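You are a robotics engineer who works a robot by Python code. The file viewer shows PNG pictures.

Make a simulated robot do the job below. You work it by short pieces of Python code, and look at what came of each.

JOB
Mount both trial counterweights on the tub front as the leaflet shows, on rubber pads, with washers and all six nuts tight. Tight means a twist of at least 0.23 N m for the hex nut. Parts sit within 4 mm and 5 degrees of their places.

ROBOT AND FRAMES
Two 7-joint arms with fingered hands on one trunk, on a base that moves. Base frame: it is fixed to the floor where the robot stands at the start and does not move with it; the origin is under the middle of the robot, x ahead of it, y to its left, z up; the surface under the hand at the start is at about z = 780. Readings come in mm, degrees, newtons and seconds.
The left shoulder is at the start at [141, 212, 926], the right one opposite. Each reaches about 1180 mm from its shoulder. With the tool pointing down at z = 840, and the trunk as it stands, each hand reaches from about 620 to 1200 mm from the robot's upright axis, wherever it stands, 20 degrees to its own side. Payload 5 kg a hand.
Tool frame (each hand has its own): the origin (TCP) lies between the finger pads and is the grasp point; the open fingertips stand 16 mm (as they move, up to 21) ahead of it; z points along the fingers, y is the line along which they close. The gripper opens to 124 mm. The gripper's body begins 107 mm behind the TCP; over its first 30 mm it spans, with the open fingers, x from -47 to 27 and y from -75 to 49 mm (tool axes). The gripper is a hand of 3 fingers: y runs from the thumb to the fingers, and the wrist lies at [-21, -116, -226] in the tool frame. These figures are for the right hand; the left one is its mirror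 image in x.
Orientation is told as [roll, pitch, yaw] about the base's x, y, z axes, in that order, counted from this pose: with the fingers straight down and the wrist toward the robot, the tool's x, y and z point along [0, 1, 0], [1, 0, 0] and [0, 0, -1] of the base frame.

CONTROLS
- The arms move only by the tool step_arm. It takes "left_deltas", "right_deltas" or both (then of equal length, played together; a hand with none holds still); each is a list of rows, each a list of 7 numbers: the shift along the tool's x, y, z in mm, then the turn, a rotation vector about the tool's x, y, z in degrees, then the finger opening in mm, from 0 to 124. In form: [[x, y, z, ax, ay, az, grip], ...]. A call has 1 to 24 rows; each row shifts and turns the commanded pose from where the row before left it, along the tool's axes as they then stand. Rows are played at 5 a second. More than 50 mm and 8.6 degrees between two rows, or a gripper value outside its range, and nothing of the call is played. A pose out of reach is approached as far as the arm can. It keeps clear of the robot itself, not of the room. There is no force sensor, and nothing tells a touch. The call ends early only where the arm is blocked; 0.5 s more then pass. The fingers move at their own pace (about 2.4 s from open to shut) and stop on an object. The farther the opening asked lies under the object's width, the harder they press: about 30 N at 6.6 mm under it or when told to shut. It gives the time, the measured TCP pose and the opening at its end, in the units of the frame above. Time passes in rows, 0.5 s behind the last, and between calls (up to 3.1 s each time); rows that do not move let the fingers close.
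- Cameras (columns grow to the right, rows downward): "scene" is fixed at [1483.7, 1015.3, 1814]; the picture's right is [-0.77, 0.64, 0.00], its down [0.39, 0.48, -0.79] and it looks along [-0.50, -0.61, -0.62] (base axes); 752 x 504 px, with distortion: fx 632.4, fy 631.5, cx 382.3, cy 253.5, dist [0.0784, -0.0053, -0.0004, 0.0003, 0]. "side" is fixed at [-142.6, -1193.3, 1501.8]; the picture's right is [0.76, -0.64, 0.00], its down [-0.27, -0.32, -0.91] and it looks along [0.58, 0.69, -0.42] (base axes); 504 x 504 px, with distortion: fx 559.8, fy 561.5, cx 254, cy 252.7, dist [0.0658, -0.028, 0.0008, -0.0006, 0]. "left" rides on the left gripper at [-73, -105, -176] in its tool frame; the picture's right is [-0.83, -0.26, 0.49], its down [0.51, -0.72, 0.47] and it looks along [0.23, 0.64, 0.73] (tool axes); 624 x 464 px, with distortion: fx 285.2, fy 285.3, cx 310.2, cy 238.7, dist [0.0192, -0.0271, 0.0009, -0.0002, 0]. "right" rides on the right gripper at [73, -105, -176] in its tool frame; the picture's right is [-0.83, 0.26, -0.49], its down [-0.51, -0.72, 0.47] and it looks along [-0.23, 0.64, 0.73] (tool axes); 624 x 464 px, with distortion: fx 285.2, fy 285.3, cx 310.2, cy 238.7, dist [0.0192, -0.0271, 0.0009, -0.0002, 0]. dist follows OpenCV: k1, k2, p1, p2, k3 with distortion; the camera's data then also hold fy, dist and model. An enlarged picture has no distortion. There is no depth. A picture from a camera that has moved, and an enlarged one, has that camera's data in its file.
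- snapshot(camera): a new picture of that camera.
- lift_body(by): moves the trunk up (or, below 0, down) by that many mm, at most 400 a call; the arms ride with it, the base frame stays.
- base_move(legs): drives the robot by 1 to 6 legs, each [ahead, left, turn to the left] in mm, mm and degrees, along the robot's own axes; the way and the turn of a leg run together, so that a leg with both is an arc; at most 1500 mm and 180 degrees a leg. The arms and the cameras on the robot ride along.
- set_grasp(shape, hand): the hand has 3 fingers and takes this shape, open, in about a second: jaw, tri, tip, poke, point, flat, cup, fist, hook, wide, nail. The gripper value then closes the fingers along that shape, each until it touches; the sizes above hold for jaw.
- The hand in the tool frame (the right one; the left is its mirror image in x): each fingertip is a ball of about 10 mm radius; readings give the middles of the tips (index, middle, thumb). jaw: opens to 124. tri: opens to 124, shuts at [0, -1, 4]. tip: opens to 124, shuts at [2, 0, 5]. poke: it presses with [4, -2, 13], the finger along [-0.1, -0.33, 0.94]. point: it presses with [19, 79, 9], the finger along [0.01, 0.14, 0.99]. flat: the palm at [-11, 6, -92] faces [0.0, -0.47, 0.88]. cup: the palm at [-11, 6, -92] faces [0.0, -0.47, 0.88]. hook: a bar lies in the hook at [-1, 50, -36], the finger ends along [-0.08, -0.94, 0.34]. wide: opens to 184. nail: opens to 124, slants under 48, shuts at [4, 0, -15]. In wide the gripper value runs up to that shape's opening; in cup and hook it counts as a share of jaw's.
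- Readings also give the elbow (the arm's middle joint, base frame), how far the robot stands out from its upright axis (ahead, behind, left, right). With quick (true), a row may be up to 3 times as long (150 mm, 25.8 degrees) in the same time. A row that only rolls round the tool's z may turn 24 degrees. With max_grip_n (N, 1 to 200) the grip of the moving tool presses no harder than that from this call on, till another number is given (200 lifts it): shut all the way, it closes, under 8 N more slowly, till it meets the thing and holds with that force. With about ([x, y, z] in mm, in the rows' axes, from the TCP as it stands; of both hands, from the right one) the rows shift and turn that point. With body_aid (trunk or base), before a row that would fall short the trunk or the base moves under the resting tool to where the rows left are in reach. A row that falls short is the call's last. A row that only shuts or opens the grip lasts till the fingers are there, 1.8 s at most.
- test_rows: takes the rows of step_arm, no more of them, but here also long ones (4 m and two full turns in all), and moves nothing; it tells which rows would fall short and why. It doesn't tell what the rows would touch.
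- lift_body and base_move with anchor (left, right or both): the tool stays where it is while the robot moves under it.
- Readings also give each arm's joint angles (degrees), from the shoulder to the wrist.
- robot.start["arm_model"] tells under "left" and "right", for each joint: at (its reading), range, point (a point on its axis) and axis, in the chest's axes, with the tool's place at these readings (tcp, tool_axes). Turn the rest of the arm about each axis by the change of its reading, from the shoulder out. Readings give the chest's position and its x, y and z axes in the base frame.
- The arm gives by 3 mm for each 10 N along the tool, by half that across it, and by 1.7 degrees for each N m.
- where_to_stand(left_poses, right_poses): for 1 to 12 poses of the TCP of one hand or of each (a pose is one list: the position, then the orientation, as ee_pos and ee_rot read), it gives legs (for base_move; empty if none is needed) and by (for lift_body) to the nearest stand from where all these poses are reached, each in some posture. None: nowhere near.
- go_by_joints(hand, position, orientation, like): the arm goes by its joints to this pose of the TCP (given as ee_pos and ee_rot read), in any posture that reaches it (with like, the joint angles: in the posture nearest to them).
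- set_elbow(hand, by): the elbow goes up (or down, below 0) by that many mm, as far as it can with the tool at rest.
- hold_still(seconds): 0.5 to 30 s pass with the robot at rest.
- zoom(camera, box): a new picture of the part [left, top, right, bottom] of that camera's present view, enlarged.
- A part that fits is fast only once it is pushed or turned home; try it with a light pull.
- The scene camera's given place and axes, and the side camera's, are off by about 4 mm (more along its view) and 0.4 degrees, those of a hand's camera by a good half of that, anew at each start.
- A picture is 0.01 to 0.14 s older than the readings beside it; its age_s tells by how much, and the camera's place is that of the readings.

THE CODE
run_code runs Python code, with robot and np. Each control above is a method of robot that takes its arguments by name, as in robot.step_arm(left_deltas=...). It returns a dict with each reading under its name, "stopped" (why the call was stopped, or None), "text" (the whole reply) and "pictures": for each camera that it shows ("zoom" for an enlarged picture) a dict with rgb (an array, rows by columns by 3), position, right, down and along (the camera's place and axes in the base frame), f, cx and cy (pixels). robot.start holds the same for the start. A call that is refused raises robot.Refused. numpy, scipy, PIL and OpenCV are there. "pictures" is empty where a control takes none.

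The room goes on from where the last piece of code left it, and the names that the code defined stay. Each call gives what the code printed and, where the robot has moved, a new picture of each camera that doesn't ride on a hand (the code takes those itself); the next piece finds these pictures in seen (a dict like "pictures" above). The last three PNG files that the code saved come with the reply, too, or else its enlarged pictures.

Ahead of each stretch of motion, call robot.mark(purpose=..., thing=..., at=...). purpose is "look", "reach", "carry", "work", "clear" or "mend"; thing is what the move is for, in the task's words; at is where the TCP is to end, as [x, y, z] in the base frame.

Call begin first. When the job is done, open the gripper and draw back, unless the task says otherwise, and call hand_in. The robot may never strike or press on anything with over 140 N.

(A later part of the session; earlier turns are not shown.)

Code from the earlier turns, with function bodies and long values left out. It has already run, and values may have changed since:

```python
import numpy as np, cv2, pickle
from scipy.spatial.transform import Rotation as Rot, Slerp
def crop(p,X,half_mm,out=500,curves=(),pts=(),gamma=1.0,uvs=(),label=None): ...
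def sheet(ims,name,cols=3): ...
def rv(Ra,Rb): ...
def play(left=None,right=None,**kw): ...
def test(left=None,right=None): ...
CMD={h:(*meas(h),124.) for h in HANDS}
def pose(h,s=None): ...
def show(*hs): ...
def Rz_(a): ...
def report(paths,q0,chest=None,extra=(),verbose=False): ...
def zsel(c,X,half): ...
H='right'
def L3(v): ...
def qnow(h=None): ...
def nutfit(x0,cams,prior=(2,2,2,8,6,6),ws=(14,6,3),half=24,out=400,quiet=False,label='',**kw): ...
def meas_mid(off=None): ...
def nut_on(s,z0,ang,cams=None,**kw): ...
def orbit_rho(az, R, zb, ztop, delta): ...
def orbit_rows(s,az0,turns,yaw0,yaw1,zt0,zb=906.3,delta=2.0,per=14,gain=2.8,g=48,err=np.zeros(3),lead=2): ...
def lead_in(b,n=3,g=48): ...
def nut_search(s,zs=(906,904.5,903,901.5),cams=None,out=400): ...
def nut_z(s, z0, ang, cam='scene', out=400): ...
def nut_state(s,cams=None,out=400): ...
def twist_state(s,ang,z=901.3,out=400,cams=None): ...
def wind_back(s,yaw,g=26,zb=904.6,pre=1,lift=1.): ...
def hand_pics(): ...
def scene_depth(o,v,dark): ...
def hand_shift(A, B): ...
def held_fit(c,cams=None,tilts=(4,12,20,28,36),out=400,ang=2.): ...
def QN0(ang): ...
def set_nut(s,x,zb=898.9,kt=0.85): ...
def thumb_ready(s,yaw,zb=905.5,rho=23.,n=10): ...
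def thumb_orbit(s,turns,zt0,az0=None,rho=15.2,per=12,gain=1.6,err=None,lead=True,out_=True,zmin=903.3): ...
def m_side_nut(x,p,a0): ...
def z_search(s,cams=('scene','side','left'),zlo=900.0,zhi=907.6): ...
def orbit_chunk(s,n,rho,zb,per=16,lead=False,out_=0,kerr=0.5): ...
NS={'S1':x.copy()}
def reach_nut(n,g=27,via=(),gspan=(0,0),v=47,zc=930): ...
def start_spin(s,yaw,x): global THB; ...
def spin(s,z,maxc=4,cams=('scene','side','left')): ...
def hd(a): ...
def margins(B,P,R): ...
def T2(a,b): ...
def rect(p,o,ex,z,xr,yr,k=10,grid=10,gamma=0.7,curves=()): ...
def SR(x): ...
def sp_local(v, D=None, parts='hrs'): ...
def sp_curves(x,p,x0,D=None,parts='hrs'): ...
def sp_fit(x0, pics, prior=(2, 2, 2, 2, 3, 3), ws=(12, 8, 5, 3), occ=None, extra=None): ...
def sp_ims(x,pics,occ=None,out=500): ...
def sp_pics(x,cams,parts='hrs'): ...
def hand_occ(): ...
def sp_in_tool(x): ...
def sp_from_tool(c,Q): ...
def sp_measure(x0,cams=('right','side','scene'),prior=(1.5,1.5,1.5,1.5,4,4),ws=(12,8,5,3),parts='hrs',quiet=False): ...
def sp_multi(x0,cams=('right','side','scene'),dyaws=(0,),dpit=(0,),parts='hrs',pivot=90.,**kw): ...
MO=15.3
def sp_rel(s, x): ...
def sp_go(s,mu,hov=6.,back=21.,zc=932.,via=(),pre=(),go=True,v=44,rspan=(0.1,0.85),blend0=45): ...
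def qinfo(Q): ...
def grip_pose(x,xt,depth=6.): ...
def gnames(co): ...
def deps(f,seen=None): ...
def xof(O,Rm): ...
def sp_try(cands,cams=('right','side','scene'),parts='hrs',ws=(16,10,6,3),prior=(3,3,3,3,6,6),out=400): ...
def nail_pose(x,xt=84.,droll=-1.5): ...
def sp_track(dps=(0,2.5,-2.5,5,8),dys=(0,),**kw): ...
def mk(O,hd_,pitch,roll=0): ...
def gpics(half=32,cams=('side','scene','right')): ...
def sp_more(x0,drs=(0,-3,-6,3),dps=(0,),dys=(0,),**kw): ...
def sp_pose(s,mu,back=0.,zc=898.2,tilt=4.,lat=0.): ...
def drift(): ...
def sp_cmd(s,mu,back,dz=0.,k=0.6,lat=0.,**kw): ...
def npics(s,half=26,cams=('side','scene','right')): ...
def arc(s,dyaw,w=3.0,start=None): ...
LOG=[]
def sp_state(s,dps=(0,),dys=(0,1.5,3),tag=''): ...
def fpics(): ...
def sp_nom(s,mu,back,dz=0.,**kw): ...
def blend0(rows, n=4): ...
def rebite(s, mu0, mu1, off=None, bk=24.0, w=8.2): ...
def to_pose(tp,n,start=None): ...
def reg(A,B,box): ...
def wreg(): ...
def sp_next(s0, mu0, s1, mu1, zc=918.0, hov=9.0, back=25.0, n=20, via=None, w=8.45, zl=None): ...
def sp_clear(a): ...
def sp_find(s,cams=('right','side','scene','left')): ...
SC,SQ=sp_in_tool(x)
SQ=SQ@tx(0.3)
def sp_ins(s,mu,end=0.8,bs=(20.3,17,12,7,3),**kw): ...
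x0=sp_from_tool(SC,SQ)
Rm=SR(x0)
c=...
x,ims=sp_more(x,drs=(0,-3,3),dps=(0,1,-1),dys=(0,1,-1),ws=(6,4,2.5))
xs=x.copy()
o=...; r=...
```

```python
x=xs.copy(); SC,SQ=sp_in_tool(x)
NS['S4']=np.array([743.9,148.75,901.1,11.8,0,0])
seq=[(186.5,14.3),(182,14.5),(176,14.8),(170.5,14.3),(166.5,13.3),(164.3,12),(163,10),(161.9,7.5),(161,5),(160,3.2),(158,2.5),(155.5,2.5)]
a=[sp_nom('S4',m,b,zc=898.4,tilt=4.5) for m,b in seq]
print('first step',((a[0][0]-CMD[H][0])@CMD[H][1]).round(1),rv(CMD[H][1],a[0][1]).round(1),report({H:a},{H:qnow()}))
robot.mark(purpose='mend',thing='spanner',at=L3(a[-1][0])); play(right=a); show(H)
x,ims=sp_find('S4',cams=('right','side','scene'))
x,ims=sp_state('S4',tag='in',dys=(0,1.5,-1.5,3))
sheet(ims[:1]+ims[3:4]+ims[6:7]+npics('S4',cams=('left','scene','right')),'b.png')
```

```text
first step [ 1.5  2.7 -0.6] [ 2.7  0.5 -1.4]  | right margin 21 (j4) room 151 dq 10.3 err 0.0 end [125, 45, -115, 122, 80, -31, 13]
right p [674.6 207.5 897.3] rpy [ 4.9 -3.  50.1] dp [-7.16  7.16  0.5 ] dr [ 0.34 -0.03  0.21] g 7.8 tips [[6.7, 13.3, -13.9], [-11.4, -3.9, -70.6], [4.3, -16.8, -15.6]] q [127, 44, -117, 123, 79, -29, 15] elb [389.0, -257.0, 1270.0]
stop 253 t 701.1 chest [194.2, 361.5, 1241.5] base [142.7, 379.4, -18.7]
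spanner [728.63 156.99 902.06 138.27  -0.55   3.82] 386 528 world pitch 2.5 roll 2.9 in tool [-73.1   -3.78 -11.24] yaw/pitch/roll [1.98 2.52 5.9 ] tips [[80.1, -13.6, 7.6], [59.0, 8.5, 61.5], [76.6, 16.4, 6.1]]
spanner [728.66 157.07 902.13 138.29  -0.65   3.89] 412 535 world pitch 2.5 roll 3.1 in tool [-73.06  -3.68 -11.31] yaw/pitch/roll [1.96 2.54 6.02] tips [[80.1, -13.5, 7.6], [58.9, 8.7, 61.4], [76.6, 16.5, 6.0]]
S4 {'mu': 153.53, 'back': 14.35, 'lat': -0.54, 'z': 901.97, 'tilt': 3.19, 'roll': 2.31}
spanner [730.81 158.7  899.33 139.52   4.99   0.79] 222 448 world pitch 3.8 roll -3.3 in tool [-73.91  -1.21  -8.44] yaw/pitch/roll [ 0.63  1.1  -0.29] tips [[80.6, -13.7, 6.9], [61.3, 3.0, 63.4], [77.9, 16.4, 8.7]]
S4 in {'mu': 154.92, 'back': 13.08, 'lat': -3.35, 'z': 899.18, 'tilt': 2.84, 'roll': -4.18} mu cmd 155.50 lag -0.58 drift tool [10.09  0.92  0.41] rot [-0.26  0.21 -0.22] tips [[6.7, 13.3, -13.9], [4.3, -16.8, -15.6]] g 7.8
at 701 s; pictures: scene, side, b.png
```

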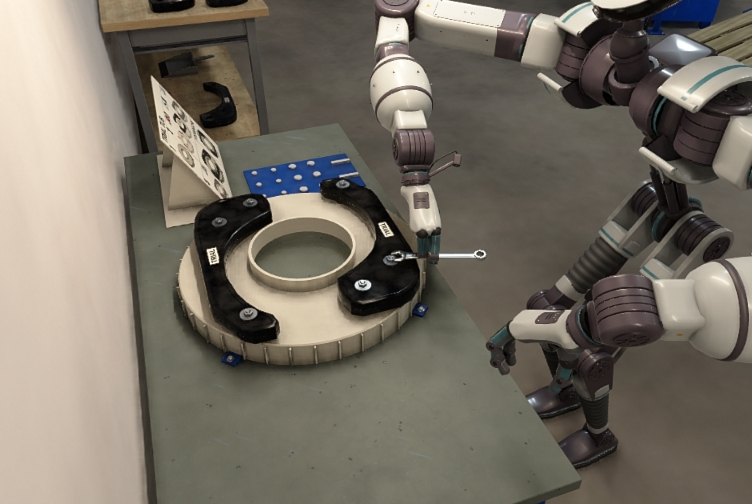

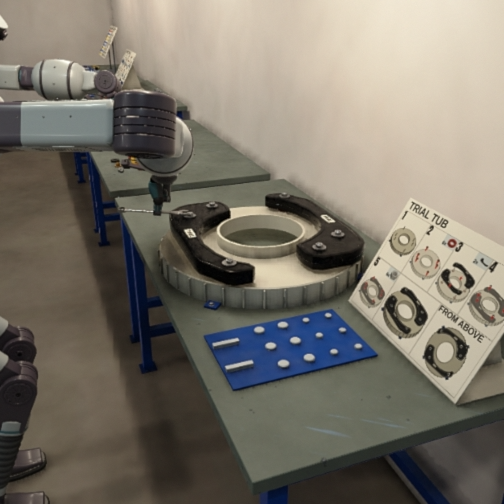

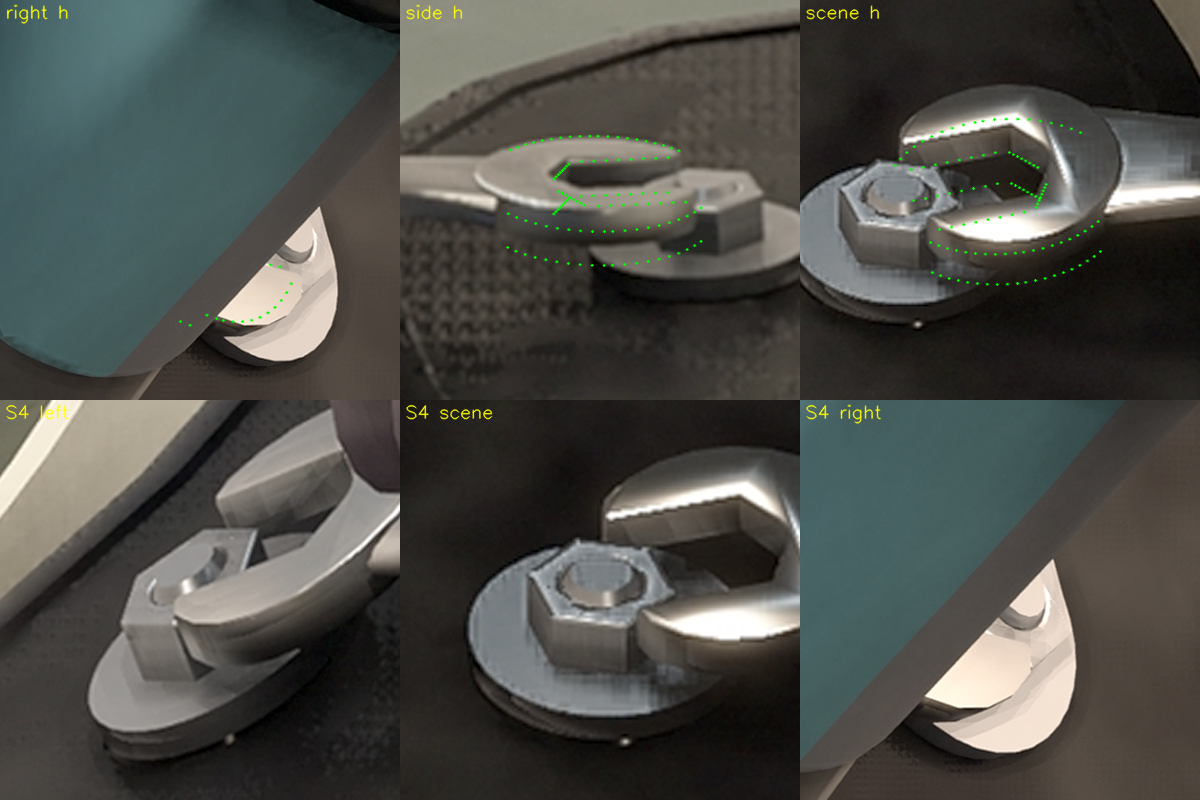

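```python
for e in LOG[-4:]:
    if isinstance(e,dict): print(e.get('stopped'),e.get('text','')[:1500])
    else: print(type(e),str(e)[:1500])
x,ims=sp_find('S4',cams=('right','side','scene')); xs=x.copy()
sheet(ims,'b.png')
G=np.r_[NS['S4'][:2],899.]+8*hd(155); o=[]
for c in ('left','scene','side','right'):
    p=zsel(c,G,30); o.append(crop(p,G,24,out=600,gamma=0.75,label=c))
sheet(o,'a.png',cols=2)
```

```text
None t: 698.2
left_ee_pos: [825.1, 614.9, 973.9]
left_ee_rot: [0.0, 0.1, -75.3]
left_grip_width: 65.7
left_shape: jaw
left_fingertips: [[-8.7, 42.2, 4.9], [15.5, 41.5, 4.9], [-0.1, -43.8, 2.9]]
left_joint angles: [118.5, 90.9, -94.7, 113.8, 111.7, -56.6, -41.2]
left_elbow: [463.8, 1000.0, 1230.6]
right_ee_pos: [652.2, 157.4, 895.3]
right_ee_rot: [3.7, -0.4, 82.2]
right_grip_width: 7.3
right_shape: nail
right_fingertips: [[5.8, 12.6, -12.9], [-12.0, -4.2, -65.9], [3.7, -17.5, -16.0]]
right_joint angles: [119.7, 47.0, -107.0, 115.5, 114.1, -47.8, -45.6]
right_elbow: [375.3, -269.1, 1232.4]
right joints allow a turn about the tool's z of: [180.0, -160.0]
trunk travel left (down, up): [-425.0, 138.0]
robot x, y, heading: [142.7, 379.4, -18.7]
stands out: [682.0, 261.0, 766.0, 624.0]
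chest position: [195.3, 360.2, 1241.5]
chest axes: [[0.8376, -0.2855, -0.4657], [0.3227, 0.9465, 0.0002], [0.4407, -0.1504, 0.885]]
<class 'tuple'> ('S4', '-34', {'mu': np.float64(-171.85), 'back': np.float64(2.35), 'lat': np.float64(2.11), 'z': np.float64(898.23), 'tilt': np.float64(4.37), 'roll': np.float64(4.68)}, np.float64(-170.05116046587042), array([1.63, 0.31, 0.82]), array([[  5.8,  12.6, -12.9],
       [-12. ,  -4.2, -65.9],
       [  3.7, -17.5, -16. ]]))
None t: 701.1
left_ee_pos: [823.0, 615.9, 975.6]
left_ee_rot: [0.0, 0.1, -75.0]
left_grip_width: 65.7
left_shape: jaw
left_fingertips: [[-8.7, 42.2, 4.9], [15.5, 41.5, 4.9], [-0.1, -43.8, 2.9]]
left_joint angles: [118.5, 90.9, -94.6, 113.8, 111.7, -56.6, -41.1]
left_elbow: [463.8, 1000.0, 1230.6]
right_ee_pos: [674.7, 208.1, 896.8]
right_ee_rot: [4.9, -3.0, 50.0]
right_grip_width: 7.8
right_shape: nail
right_fingertips: [[6.7, 13.3, -13.9], [-11.4, -3.9, -70.6], [4.3, -16.8, -15.6]]
right_joint angles: [126.8, 44.2, -116.9, 123.4, 79.0, -29.1, 14.9]
right_elbow: [389.2, -256.8, 1270.5]
right joints allow a turn about the tool's z of: [140.0, 0.0]
trunk travel left (down, up): [-425.0, 138.0]
robot x, y, heading: [142.7, 379.4, -18.7]
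stands out: [636.0, 263.0, 767.0, 611.0]
chest position: [194.2, 361.5, 1241.5]
chest axes: [[0.8379, -0.2859, -0.465], [0.3226, 0.9465, -0.0007], [0.4403, -0.1494, 0.8853]]
<class 'tuple'> ('S4', 'in', {'mu': np.float64(154.92), 'back': np.float64(13.08), 'lat': np.float64(-3.35), 'z': np.float64(899.18), 'tilt': np.float64(2.84), 'roll': np.float64(-4.18)}, np.float64(155.5), array([10.09,  0.92,  0.41]), array([[  6.7,  13.3, -13.9],
       [-11.4,  -3.9, -70.6],
       [  4.3, -16.8, -15.6]]))
spanner [728.63 156.98 902.06 138.27  -0.54   3.82] 385 527 world pitch 2.5 roll 2.9 in tool [-73.1   -3.78 -11.24] yaw/pitch/roll [1.98 2.52 5.9 ] tips [[80.1, -13.6, 7.6], [59.0, 8.5, 61.5], [76.6, 16.4, 6.1]]
spanner [728.65 157.06 902.12 138.28  -0.56   3.82] 407 534 world pitch 2.5 roll 3.0 in tool [-73.06  -3.71 -11.3 ] yaw/pitch/roll [1.98 2.53 5.92] tips [[80.1, -13.5, 7.6], [58.9, 8.6, 61.4], [76.6, 16.5, 6.1]]
S4 {'mu': 153.51, 'back': 14.36, 'lat': -0.51, 'z': 901.96, 'tilt': 3.17, 'roll': 2.2}
at 701 s; pictures: b.png, a.png
```

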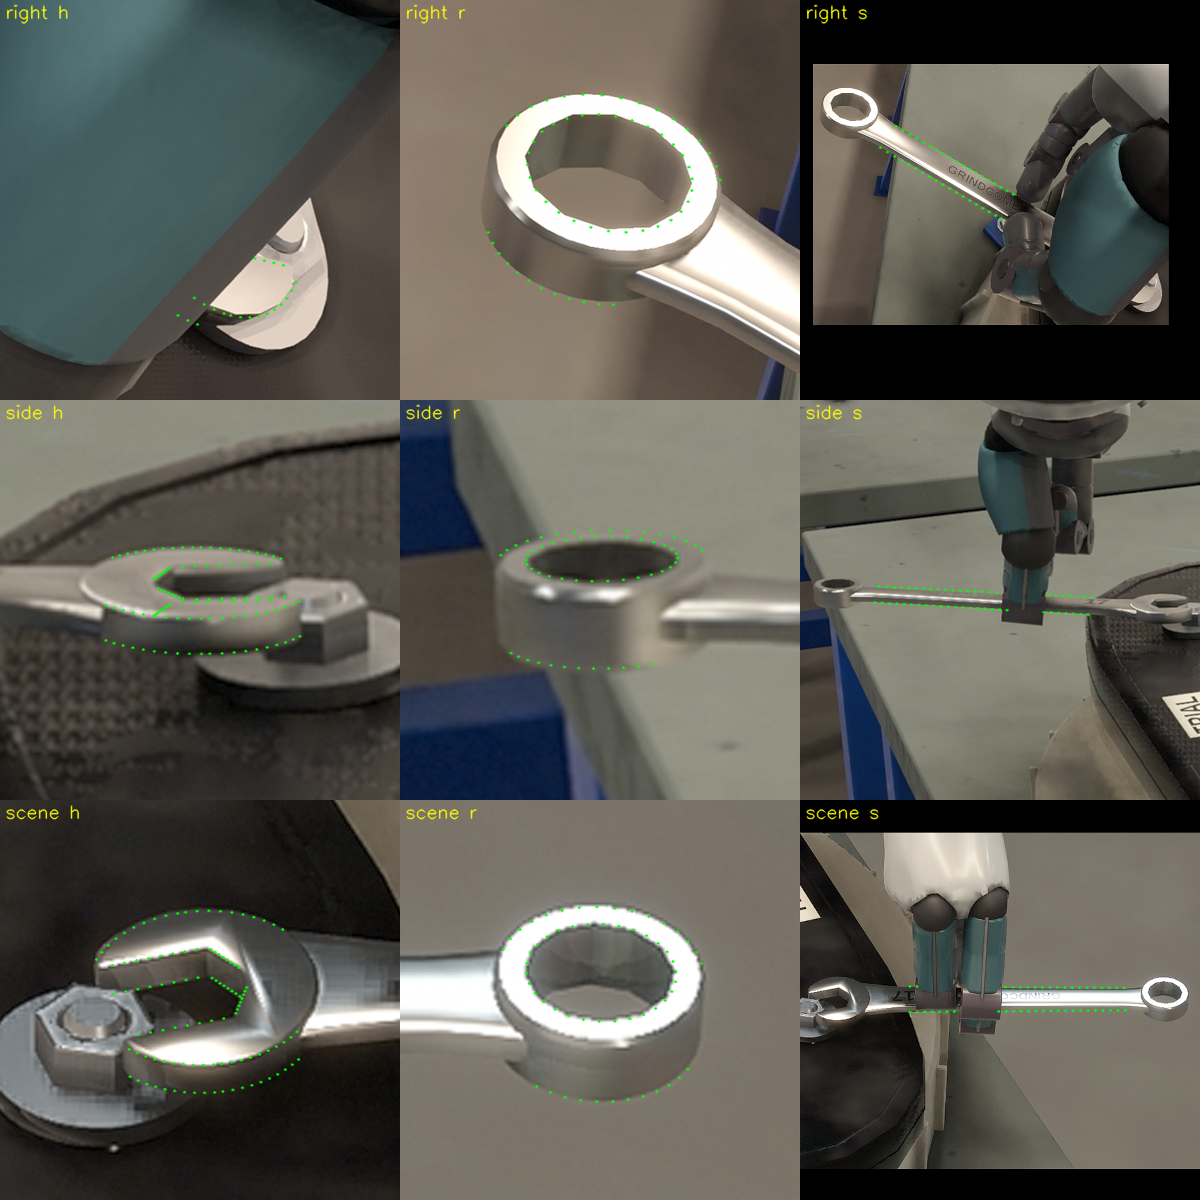

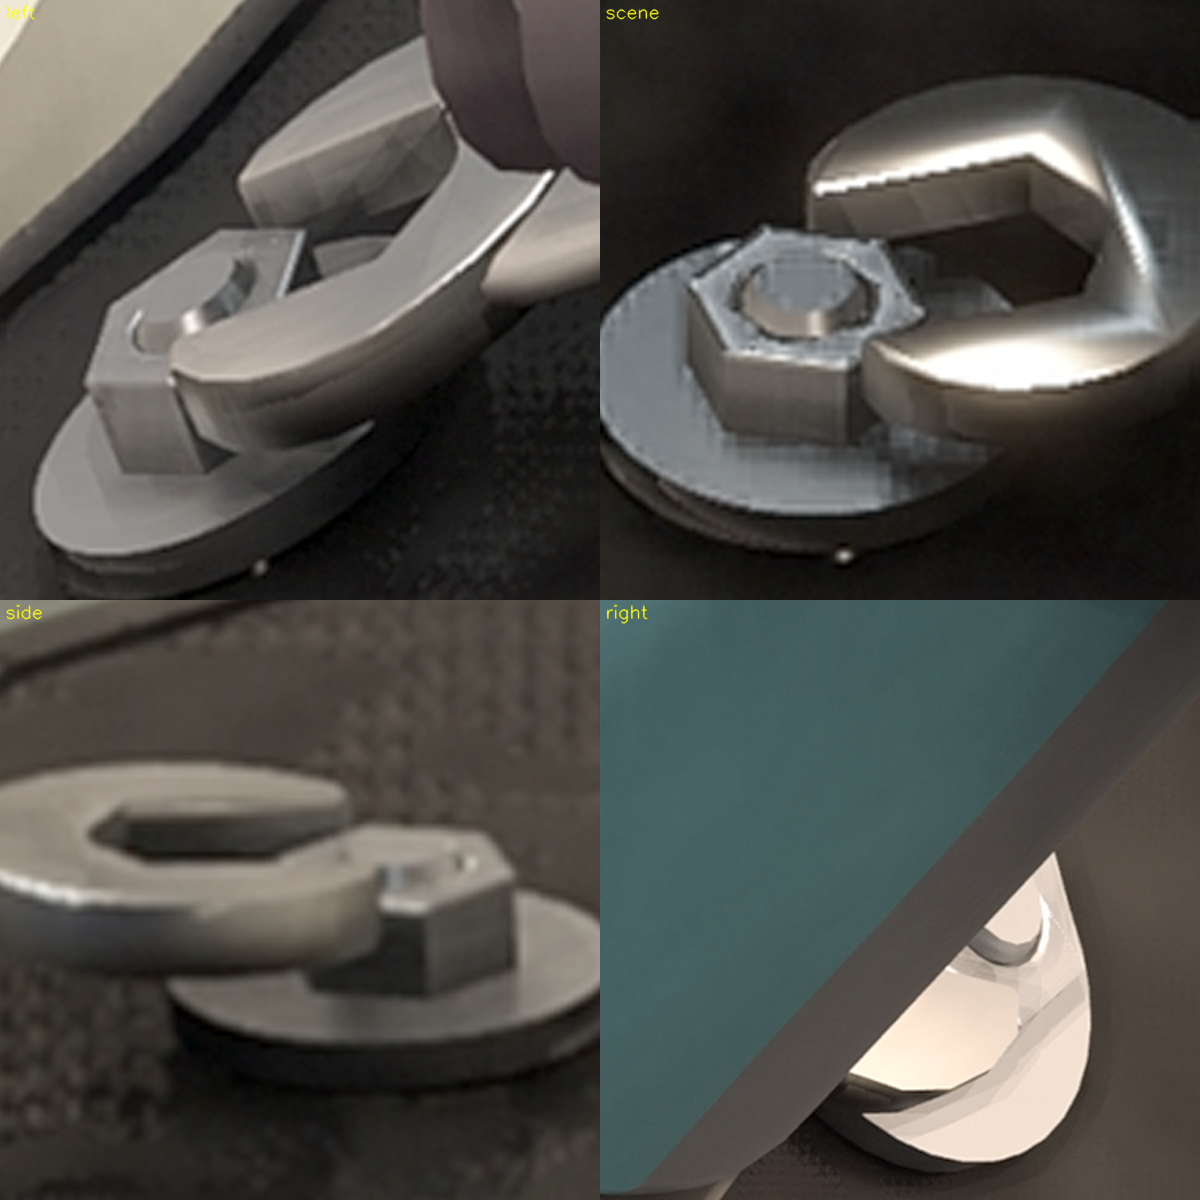

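```python
o=[]
for cams in (('scene',),('left',),('side',),('scene','side')):
    for a0 in (30,40,50):
        r=nutfit(np.array([743.9,148.75,901.0,a0,0,0]),cams,prior=(1.,1.,0.3,10,0.2,0.2),ws=(8,5,3),label=str(cams))
print(type(r),len(r))
```

```text
nut [744.02 148.94 900.98  39.66   0.02  -0.01] in tool [-90.12  -0.13 -11.43] ang-yaw -10.7 69 125
nut [744.01 148.9  900.98  39.73   0.02  -0.01] in tool [-90.13  -0.17 -11.43] ang-yaw -10.6 70 125
nut [744.04 148.95 900.98  39.74   0.01  -0.01] in tool [-90.12  -0.11 -11.42] ang-yaw -10.6 70 125
nut [744.28 149.02 901.83  39.7   -0.48   0.02] in tool [-90.19   0.15 -12.27] ang-yaw -10.6 86 110
nut [744.29 149.13 901.88  39.75  -0.08   0.01] in tool [-90.12   0.24 -12.31] ang-yaw -10.6 88 109
nut [744.27 148.93 901.77  40.05  -0.85   0.01] in tool [-90.24   0.07 -12.23] ang-yaw -10.3 88 111
nut [744.14 148.63 901.01  37.01   2.04  -0.03] in tool [-90.4   -0.28 -11.49] ang-yaw -13.3 77 115
nut [744.13 148.62 901.01  36.94   2.12  -0.03] in tool [-90.4   -0.3  -11.49] ang-yaw -13.4 76 115
nut [744.06 148.65 901.01  37.91   2.38  -0.02] in tool [-90.33  -0.32 -11.49] ang-yaw -12.4 76 117
nut [744.07 148.85 900.98  38.65   1.91  -0.01] in tool [-90.21  -0.17 -11.44] ang-yaw -11.7 140 236
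nut [744.05 148.82 900.98  38.7    1.82  -0.01] in tool [-90.21  -0.2  -11.44] ang-yaw -11.6 141 235
nut [744.05 148.82 900.99  38.67   1.86  -0.01] in tool [-90.21  -0.2  -11.45] ang-yaw -11.6 138 234
<class 'tuple'> 3
at 701 s; pictures: 3268_zoom.png, 3269_zoom.png, 3270_zoom.png
```

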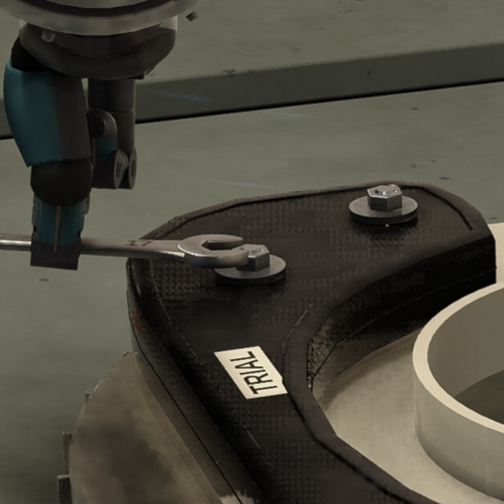

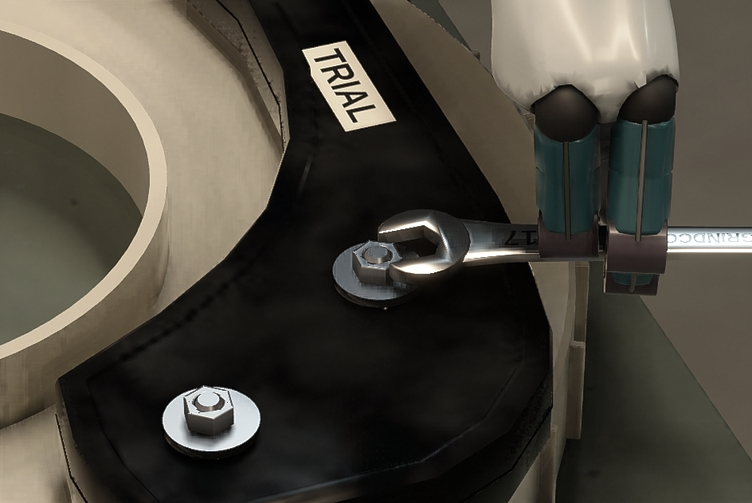

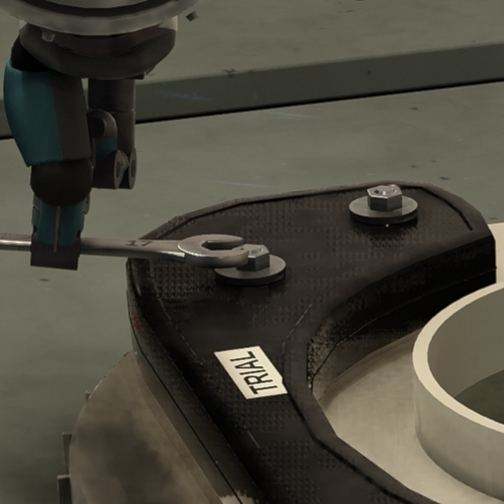

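```python
NS['S4']=np.array([744.0,148.8,901.0,39.5,0,0])
SCp,SQp=sp_in_tool(xs)
SC=(SC+SCp)/2; SC[0]=-74.; SQ=Rot.from_matrix([SQ,SQp]).mean().as_matrix(); print(SC,qinfo(SQ))
seq=[(155,8,899),(154.5,15,899.5),(154.5,22,900),(157,26,900),(164,27,900),(172,27,900),(180,26.5,900),(186.5,25,899.5),(189.5,23.5,899)]
a=[sp_nom('S4',m,b,zc=z,tilt=4.5) for m,b,z in seq]
print('first step',((a[0][0]-CMD[H][0])@CMD[H][1]).round(1),rv(CMD[H][1],a[0][1]).round(1),report({H:a},{H:qnow()})); tt=test(right=a); print(tt[:200])
if 'every row' in tt:
    robot.mark(purpose='mend',thing='spanner',at=L3(a[-1][0])); play(right=a); show(H)
    x,ims=sp_find('S4',cams=('right','side','scene'))
    sheet(ims[:1]+ims[3:4]+ims[6:7]+npics('S4',cams=('left','scene','right')),'b.png')
```

```text
[-74.    -2.18  -9.67] [0.95 1.44 4.93]
first step [ 4.5 -0.3  0. ] [1.4 0.1 0.5]  | right margin 19 (j4) room 148 dq 18.8 err 0.0 end [119, 48, -107, 114, 121, -49, -54]
every row is in reach
right fingertips at the last pose, as now bent (base frame): [[639.0, 167.0, 912.0], [661.0, 145.0, 966.0], [638.0, 137.0, 912.0]]
right p [643.  154.2 896.8] rpy [ 5.7 -4.  85. ] dp [-0.74  0.63 -0.36] dr [0.2  0.   0.15] g 7.4 tips [[6.7, 13.3, -13.9], [-11.4, -3.9, -70.6], [4.2, -16.8, -16.0]] q [119, 48, -107, 114, 121, -49, -54] elb [363.0, -275.0, 1231.0]
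stop 254 t 703.4 chest [196.6, 359.5, 1240.1] base [142.7, 379.4, -18.7]
spanner [717.04 144.9  900.68 173.89  -4.     3.2 ] 396 501 world pitch 2.8 roll 4.3 in tool [-73.76  -2.51 -11.53] yaw/pitch/roll [1.38 3.08 8.26] tips [[80.6, -12.8, 8.6], [59.0, 11.7, 61.3], [77.2, 17.2, 6.2]]
spanner [717.03 144.77 900.63 173.84  -3.82   3.21] 426 501 world pitch 2.8 roll 4.1 in tool [-73.76  -2.64 -11.48] yaw/pitch/roll [1.42 3.06 8.08] tips [[80.6, -12.9, 8.6], [59.1, 11.5, 61.4], [77.2, 17.1, 6.3]]
S4 {'mu': -170.97, 'back': 24.28, 'lat': -0.14, 'z': 900.44, 'tilt': 3.77, 'roll': 3.25}
at 703 s; pictures: scene, side, b.png
```

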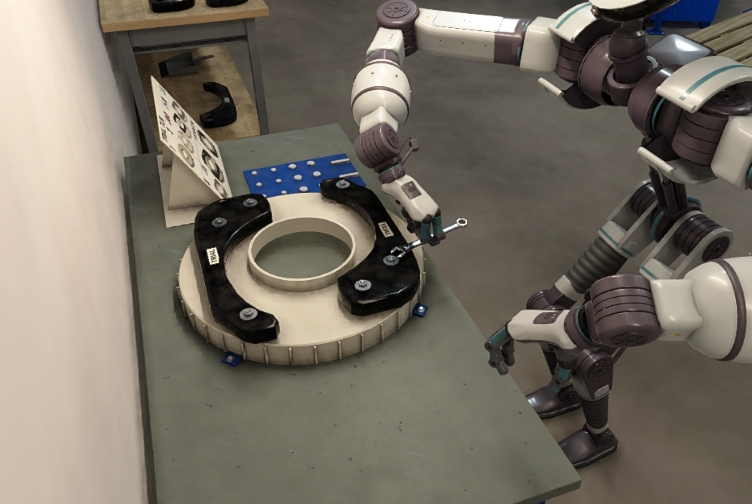

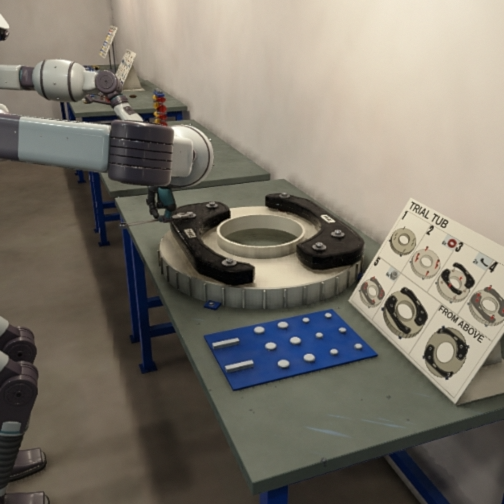

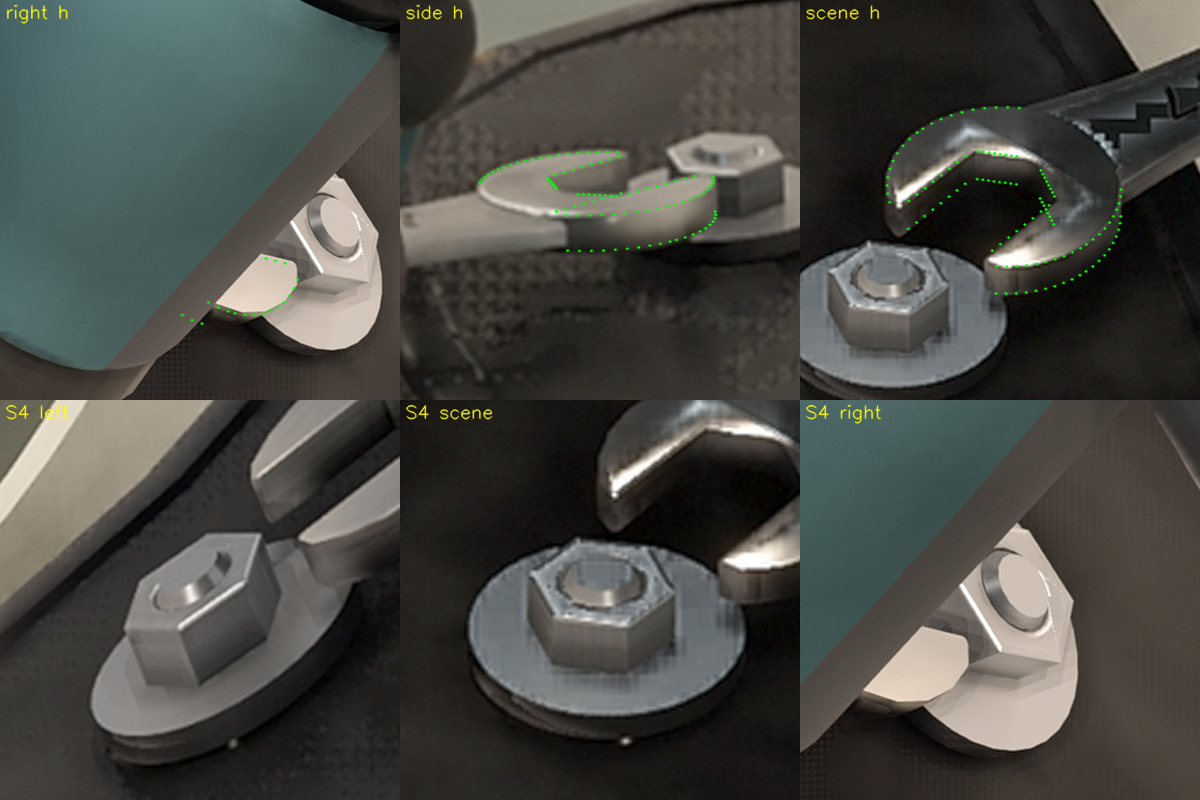

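```python
SC,SQ=sp_in_tool(x)
r=nutfit(np.array([744.,148.8,901.0,39.5,0,0]),('scene','side'),prior=(1.,1.,0.3,10,0.2,0.2),ws=(8,5,3))
r=nutfit(np.array([744.,148.8,901.0,39.5,0,0]),('right',),prior=(1.,1.,0.3,10,0.2,0.2),ws=(8,5,3))
a=to_pose(sp_cmd('S4',189.3,19.9,0.,k=0.5),3)
robot.mark(purpose='mend',thing='spanner',at=L3(a[-1][0])); play(right=a); show(H)
x,ims=sp_find('S4',cams=('right','side','scene'))
sheet(ims[:1]+ims[3:4]+ims[6:7]+npics('S4',cams=('left','scene','right')),'b.png')
```

```text
nut [744.03 148.96 900.95  40.12   0.81  -0.08] in tool [-100.18    3.9   -14.  ] ang-yaw 14.8 164 237
nut [744.01 149.3  901.04  38.75   0.02  -1.36] in tool [-100.12    4.25  -14.06] ang-yaw 13.4 84 90
right p [647.8 155.1 895.6] rpy [ 7.  -6.9 84.9] dp [ 0.04  0.66 -0.61] dr [-0.06  0.25  0.07] g 7.4 tips [[6.7, 13.3, -13.9], [-11.4, -3.9, -70.6], [4.2, -16.8, -16.0]] q [117, 48, -105, 112, 125, -50, -57] elb [364.0, -276.0, 1216.0]
stop 255 t 704.2 chest [196.7, 359.4, 1240.1] base [142.7, 379.4, -18.7]
spanner [721.85 145.47 897.74 173.87  -0.49   4.09] 413 495 world pitch 4.0 roll 0.9 in tool [-73.8   -2.73 -11.54] yaw/pitch/roll [1.52 3.14 7.76] tips [[80.6, -12.9, 8.6], [59.0, 11.1, 61.4], [77.2, 17.2, 6.5]]
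spanner [721.89 145.42 897.81 173.86  -0.87   4.11] 417 499 world pitch 4.0 roll 1.3 in tool [-73.84  -2.76 -11.63] yaw/pitch/roll [1.54 3.17 8.14] tips [[80.7, -12.8, 8.6], [59.0, 11.5, 61.3], [77.3, 17.2, 6.3]]
S4 {'mu': -170.84, 'back': 19.38, 'lat': -0.06, 'z': 897.6, 'tilt': 4.2, 'roll': 0.2}
at 704 s; pictures: scene, side, b.png
```

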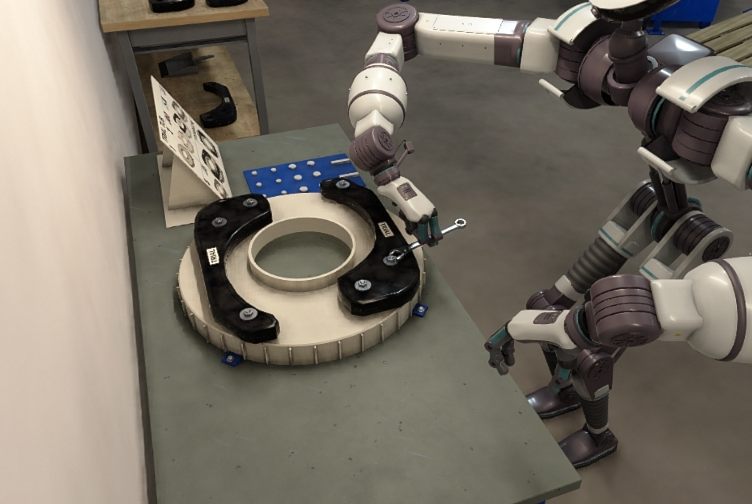

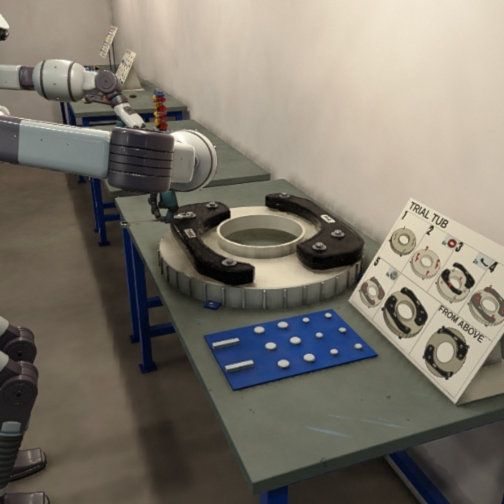

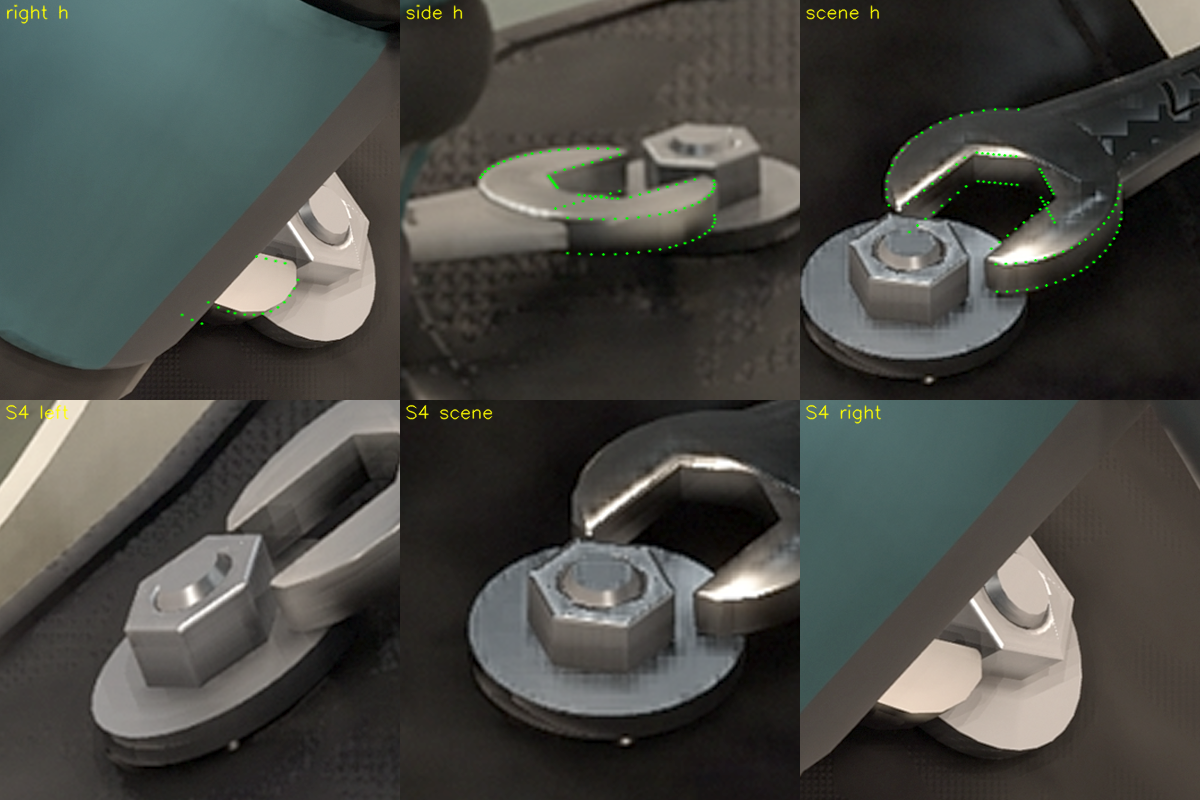

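```python
SC,SQ=sp_in_tool(x)
def slide(mu,ds,lat=0.,dz=0.,start=None):
    p,R,g=start or CMD[H]; n=len(ds)
    return [(p-d*hd(mu)+lat*hd(mu+90)+np.array([0,0,dz*min(1,(i+1)/2)]),R,g) for i,d in enumerate(ds)]
a=slide(189.3,(2,4.7,7),dz=0.3)
robot.mark(purpose='mend',thing='spanner',at=L3(a[-1][0])); play(right=a); show(H)
x,ims=sp_state('S4',tag='in1',dys=(0,1,-1))
sheet(ims[:1]+ims[3:4]+ims[6:7]+npics('S4',cams=('left','scene','right')),'b.png')
```

```text
right p [654.5 156.3 895.7] rpy [ 7.  -6.9 84.9] dp [-0.13  0.67 -0.88] dr [-0.1   0.22  0.07] g 7.4 tips [[6.7, 13.3, -13.9], [-11.4, -3.9, -70.6], [4.2, -16.8, -16.0]] q [117, 48, -105, 112, 125, -50, -57] elb [367.0, -272.0, 1216.0]
stop 256 t 705.1 chest [196.8, 359.4, 1240.1] base [142.7, 379.4, -18.7]
spanner [728.27 146.33 898.34 173.44  -1.06   3.85] 410 507 world pitch 3.7 roll 1.5 in tool [-73.45  -2.96 -12.07] yaw/pitch/roll [1.94 3.48 8.27] tips [[80.4, -12.5, 8.6], [58.3, 11.8, 61.1], [76.8, 17.5, 6.2]]
S4 in1 {'mu': -171.28, 'back': 12.93, 'lat': 0.17, 'z': 898.13, 'tilt': 3.96, 'roll': 0.46} mu cmd -170.91 lag -0.37 drift tool [0.08 0.54 0.97] rot [ 0.13  0.22 -0.03] tips [[6.7, 13.3, -13.9], [4.2, -16.8, -16.0]] g 7.4
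at 705 s; pictures: scene, side, b.png
```

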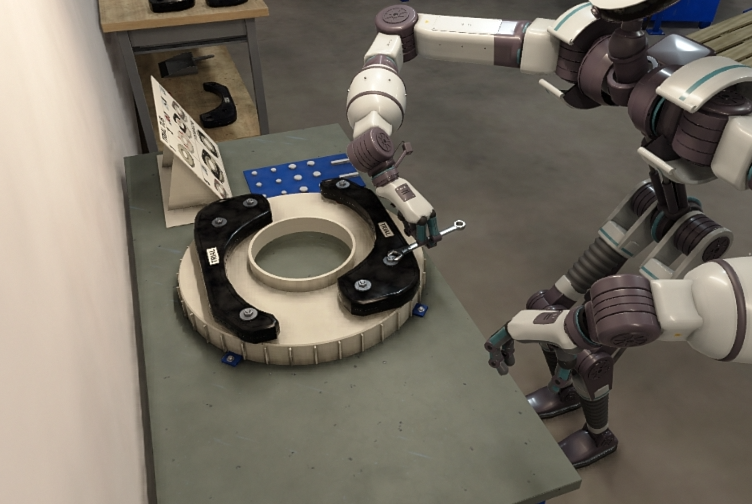

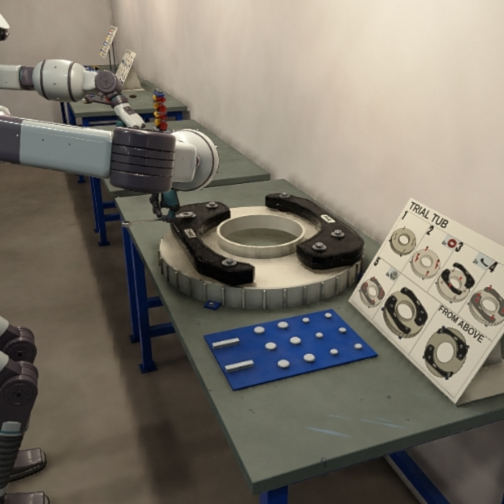

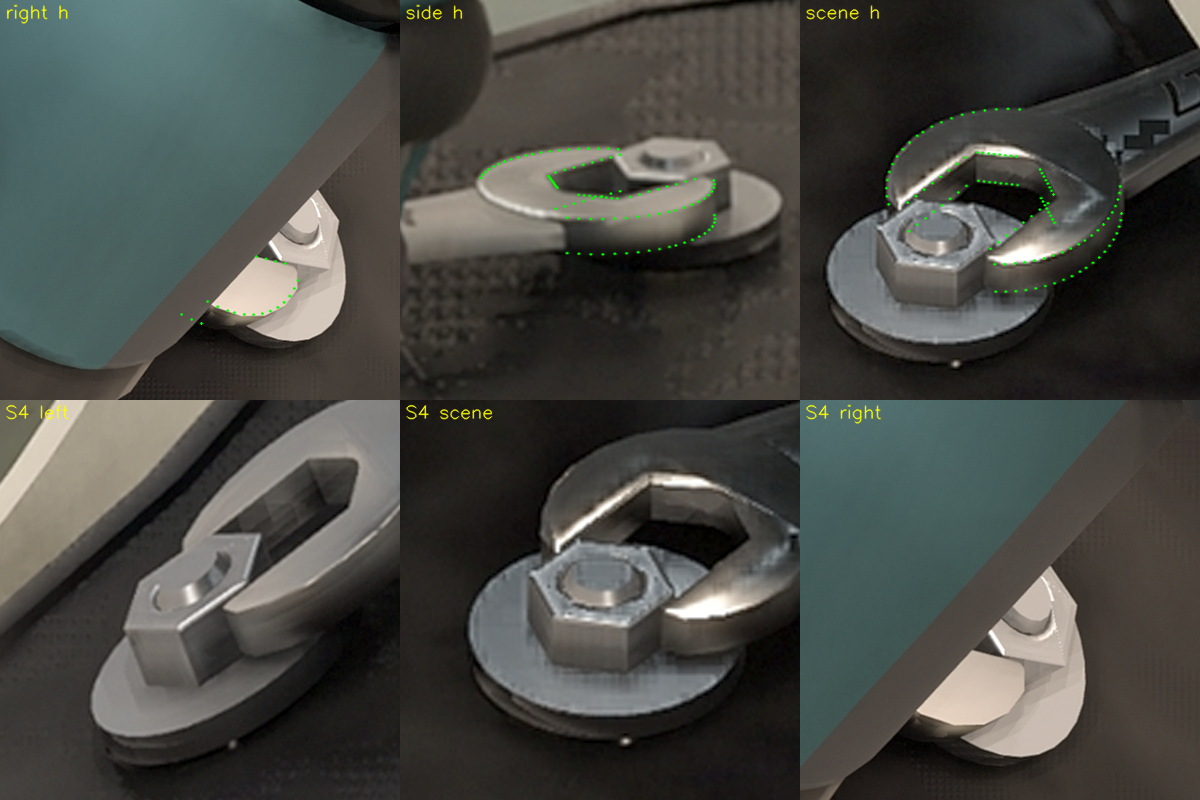

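```python
SC,SQ=sp_in_tool(x)
a=slide(189.2,(3,7,10.2,11.6)); b=arc('S4',-24,w=5,start=a[-1])
robot.mark(purpose='work',thing='hex nut',at=L3(b[-1][0])); play(right=a+b); show(H)
x,ims=sp_state('S4',tag='-24',dys=(0,1.5,-1.5,3))
sheet(ims[:1]+ims[3:4]+ims[6:7]+npics('S4',cams=('left','scene','right')),'b.png')
```

```text
right p [676.2 188.6 895.4] rpy [ 6.8 -7.2 60.8] dp [-0.11  0.19 -1.17] dr [ 0.16 -0.09 -0.03] g 7.4 tips [[6.7, 13.3, -13.9], [-11.4, -3.9, -70.6], [4.2, -16.8, -16.0]] q [125, 47, -116, 119, 108, -28, -22] elb [373.0, -269.0, 1255.0]
stop 257 t 707.5 chest [195.6, 359.2, 1238.3] base [142.7, 379.4, -18.7]
spanner [740.08 149.65 898.02 149.78   1.08   3.51] 412 532 world pitch 3.6 roll 0.8 in tool [-73.87  -2.49 -11.77] yaw/pitch/roll [1.5  3.34 7.94] tips [[80.7, -12.6, 8.7], [58.9, 11.5, 61.4], [77.3, 17.4, 6.4]]
S4 -24 {'mu': 165.09, 'back': 1.01, 'lat': 0.31, 'z': 897.83, 'tilt': 3.67, 'roll': -0.14} mu cmd 164.66 lag 0.43 drift tool [ 0.05 -0.03  1.19] rot [-0.19 -0.    0.01] tips [[6.7, 13.3, -13.9], [4.2, -16.8, -16.0]] g 7.4
at 707 s; pictures: scene, side, b.png
```

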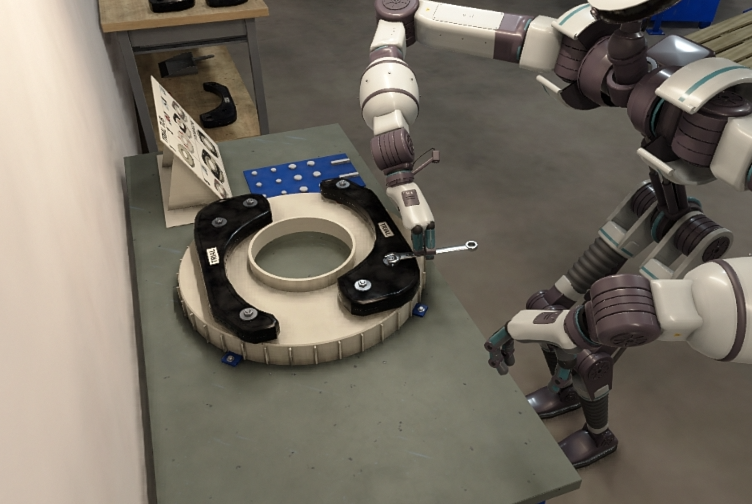

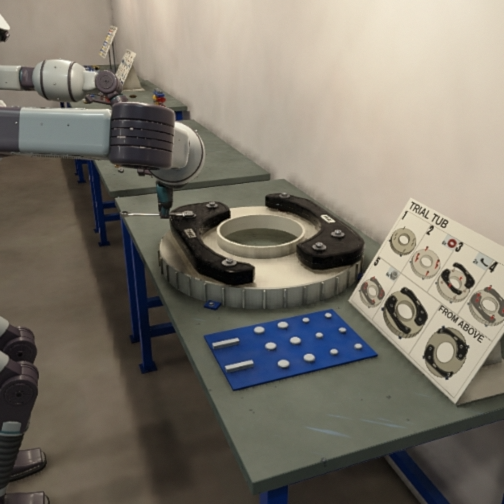

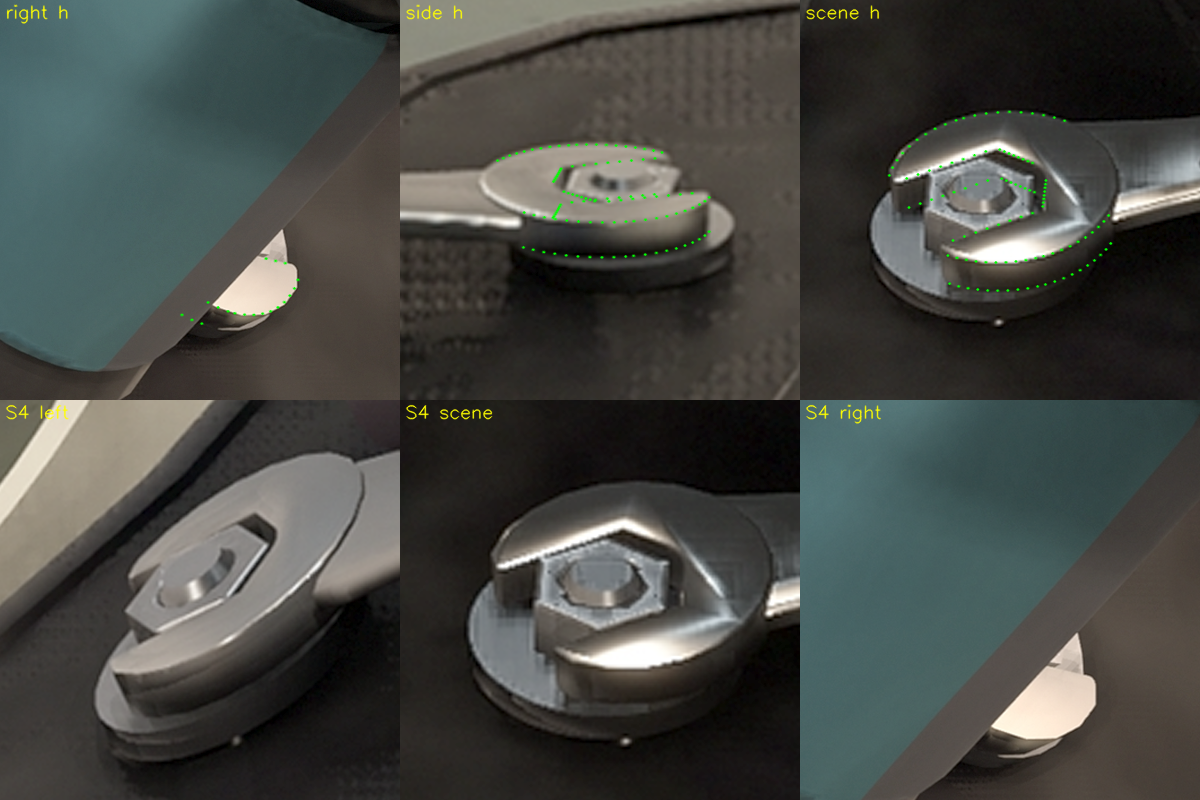

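```python
def mu_cmd():
    m=CMD[H][1]@SQ@hd(MO); return np.degrees(np.arctan2(m[1],m[0]))%360
def give(s):
    # hand's lag along the turning direction, mm (positive = held back)
    P,R=pose(H); d=P-CMD[H][0]; r=np.r_[(P+R@np.array([4,-2,-12]))[:2]-NS[s][:2],0]; r/=np.linalg.norm(r); t=np.array([-r[1],r[0],0]); return d@t,d@r,d[2]
def tighten(s,mu_min,big=28,small=13,goal=1.5,nmax=6):
    g=give(s)[0]; out=[]
    for i in range(nmax):
        room=mu_cmd()-mu_min
        if room<3: print('swing used up'); break
        d=min(room,big if g<0.7 else small); a=arc(s,-d,w=6 if d>20 else 4.5)
        tt=test(right=a)
        if 'every row' not in tt: print(tt[:300]); break
        robot.mark(purpose='work',thing='hex nut',at=L3(a[-1][0])); play(right=a)
        x,ims=sp_state(s,tag='%.0f'%mu_cmd(),dys=(0,1.5,-1.5,3)); gv=give(s); g=gv[0]; r=sp_rel(s,x); print('   give',np.round(gv,2)); out=ims
        if g>=goal or abs(r['back'])>4 or abs(r['z']-898)>2.2 or abs(gv[1])>2.5 or abs(r['lat'])>1.2: break
    return x,out
print(np.round(give('S4'),2))
x,ims=tighten('S4',85)
sheet(ims[:1]+ims[3:4]+ims[6:7]+npics('S4',cams=('left','scene','right')),'b.png')
```

```text
[-0.12  0.19 -1.17]
spanner [740.82 151.45 897.97 122.56   2.6    2.33] 372 531 world pitch 3.4 roll 0.6 in tool [-74.42  -2.11 -11.93] yaw/pitch/roll [0.66 3.36 7.46] tips [[81.0, -13.5, 8.5], [59.5, 10.5, 61.4], [78.1, 16.6, 6.6]]
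S4 137 {'mu': 137.87, 'back': 1.14, 'lat': 0.29, 'z': 897.79, 'tilt': 3.48, 'roll': -0.37} mu cmd 136.66 lag 1.21 drift tool [ 0.71 -0.46  1.44] rot [ 0.07 -0.01  0.07] tips [[6.7, 13.3, -13.9], [4.2, -16.8, -16.0]] g 7.3
   give [ 0.27  0.88 -1.39]
spanner [742.51 152.6  897.84  95.06   3.82   0.51] 331 421 world pitch 3.8 roll 0.2 in tool [-74.33  -1.22 -11.35] yaw/pitch/roll [0.41 3.1  6.98] tips [[80.9, -13.0, 8.6], [59.6, 10.7, 61.7], [78.1, 17.1, 6.9]]
S4 109 {'mu': 110.39, 'back': 1.08, 'lat': 0.19, 'z': 897.64, 'tilt': 3.76, 'roll': -0.85} mu cmd 108.66 lag 1.73 drift tool [ 0.6  -1.58  0.75] rot [ 0.19  0.18 -0.13] tips [[6.7, 13.3, -13.9], [4.2, -16.8, -16.0]] g 7.3
   give [ 1.46  0.75 -0.85]
spanner [743.35 152.53 897.71  82.54   3.61  -0.01] 311 381 world pitch 3.6 roll 0.5 in tool [-74.13  -0.91 -12.31] yaw/pitch/roll [0.02 3.65 7.41] tips [[80.6, -13.2, 8.5], [58.9, 11.0, 61.3], [77.9, 16.9, 6.5]]
S4 96 {'mu': 97.86, 'back': 0.79, 'lat': 0.26, 'z': 897.52, 'tilt': 3.57, 'roll': -0.5} mu cmd 95.66 lag 2.20 drift tool [ 0.15 -2.05  1.34] rot [ 0.1   0.52 -0.25] tips [[6.7, 13.3, -13.9], [4.2, -16.8, -16.0]] g 7.4
   give [ 1.86  0.4  -1.55]
at 712 s; pictures: scene, side, b.png
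```

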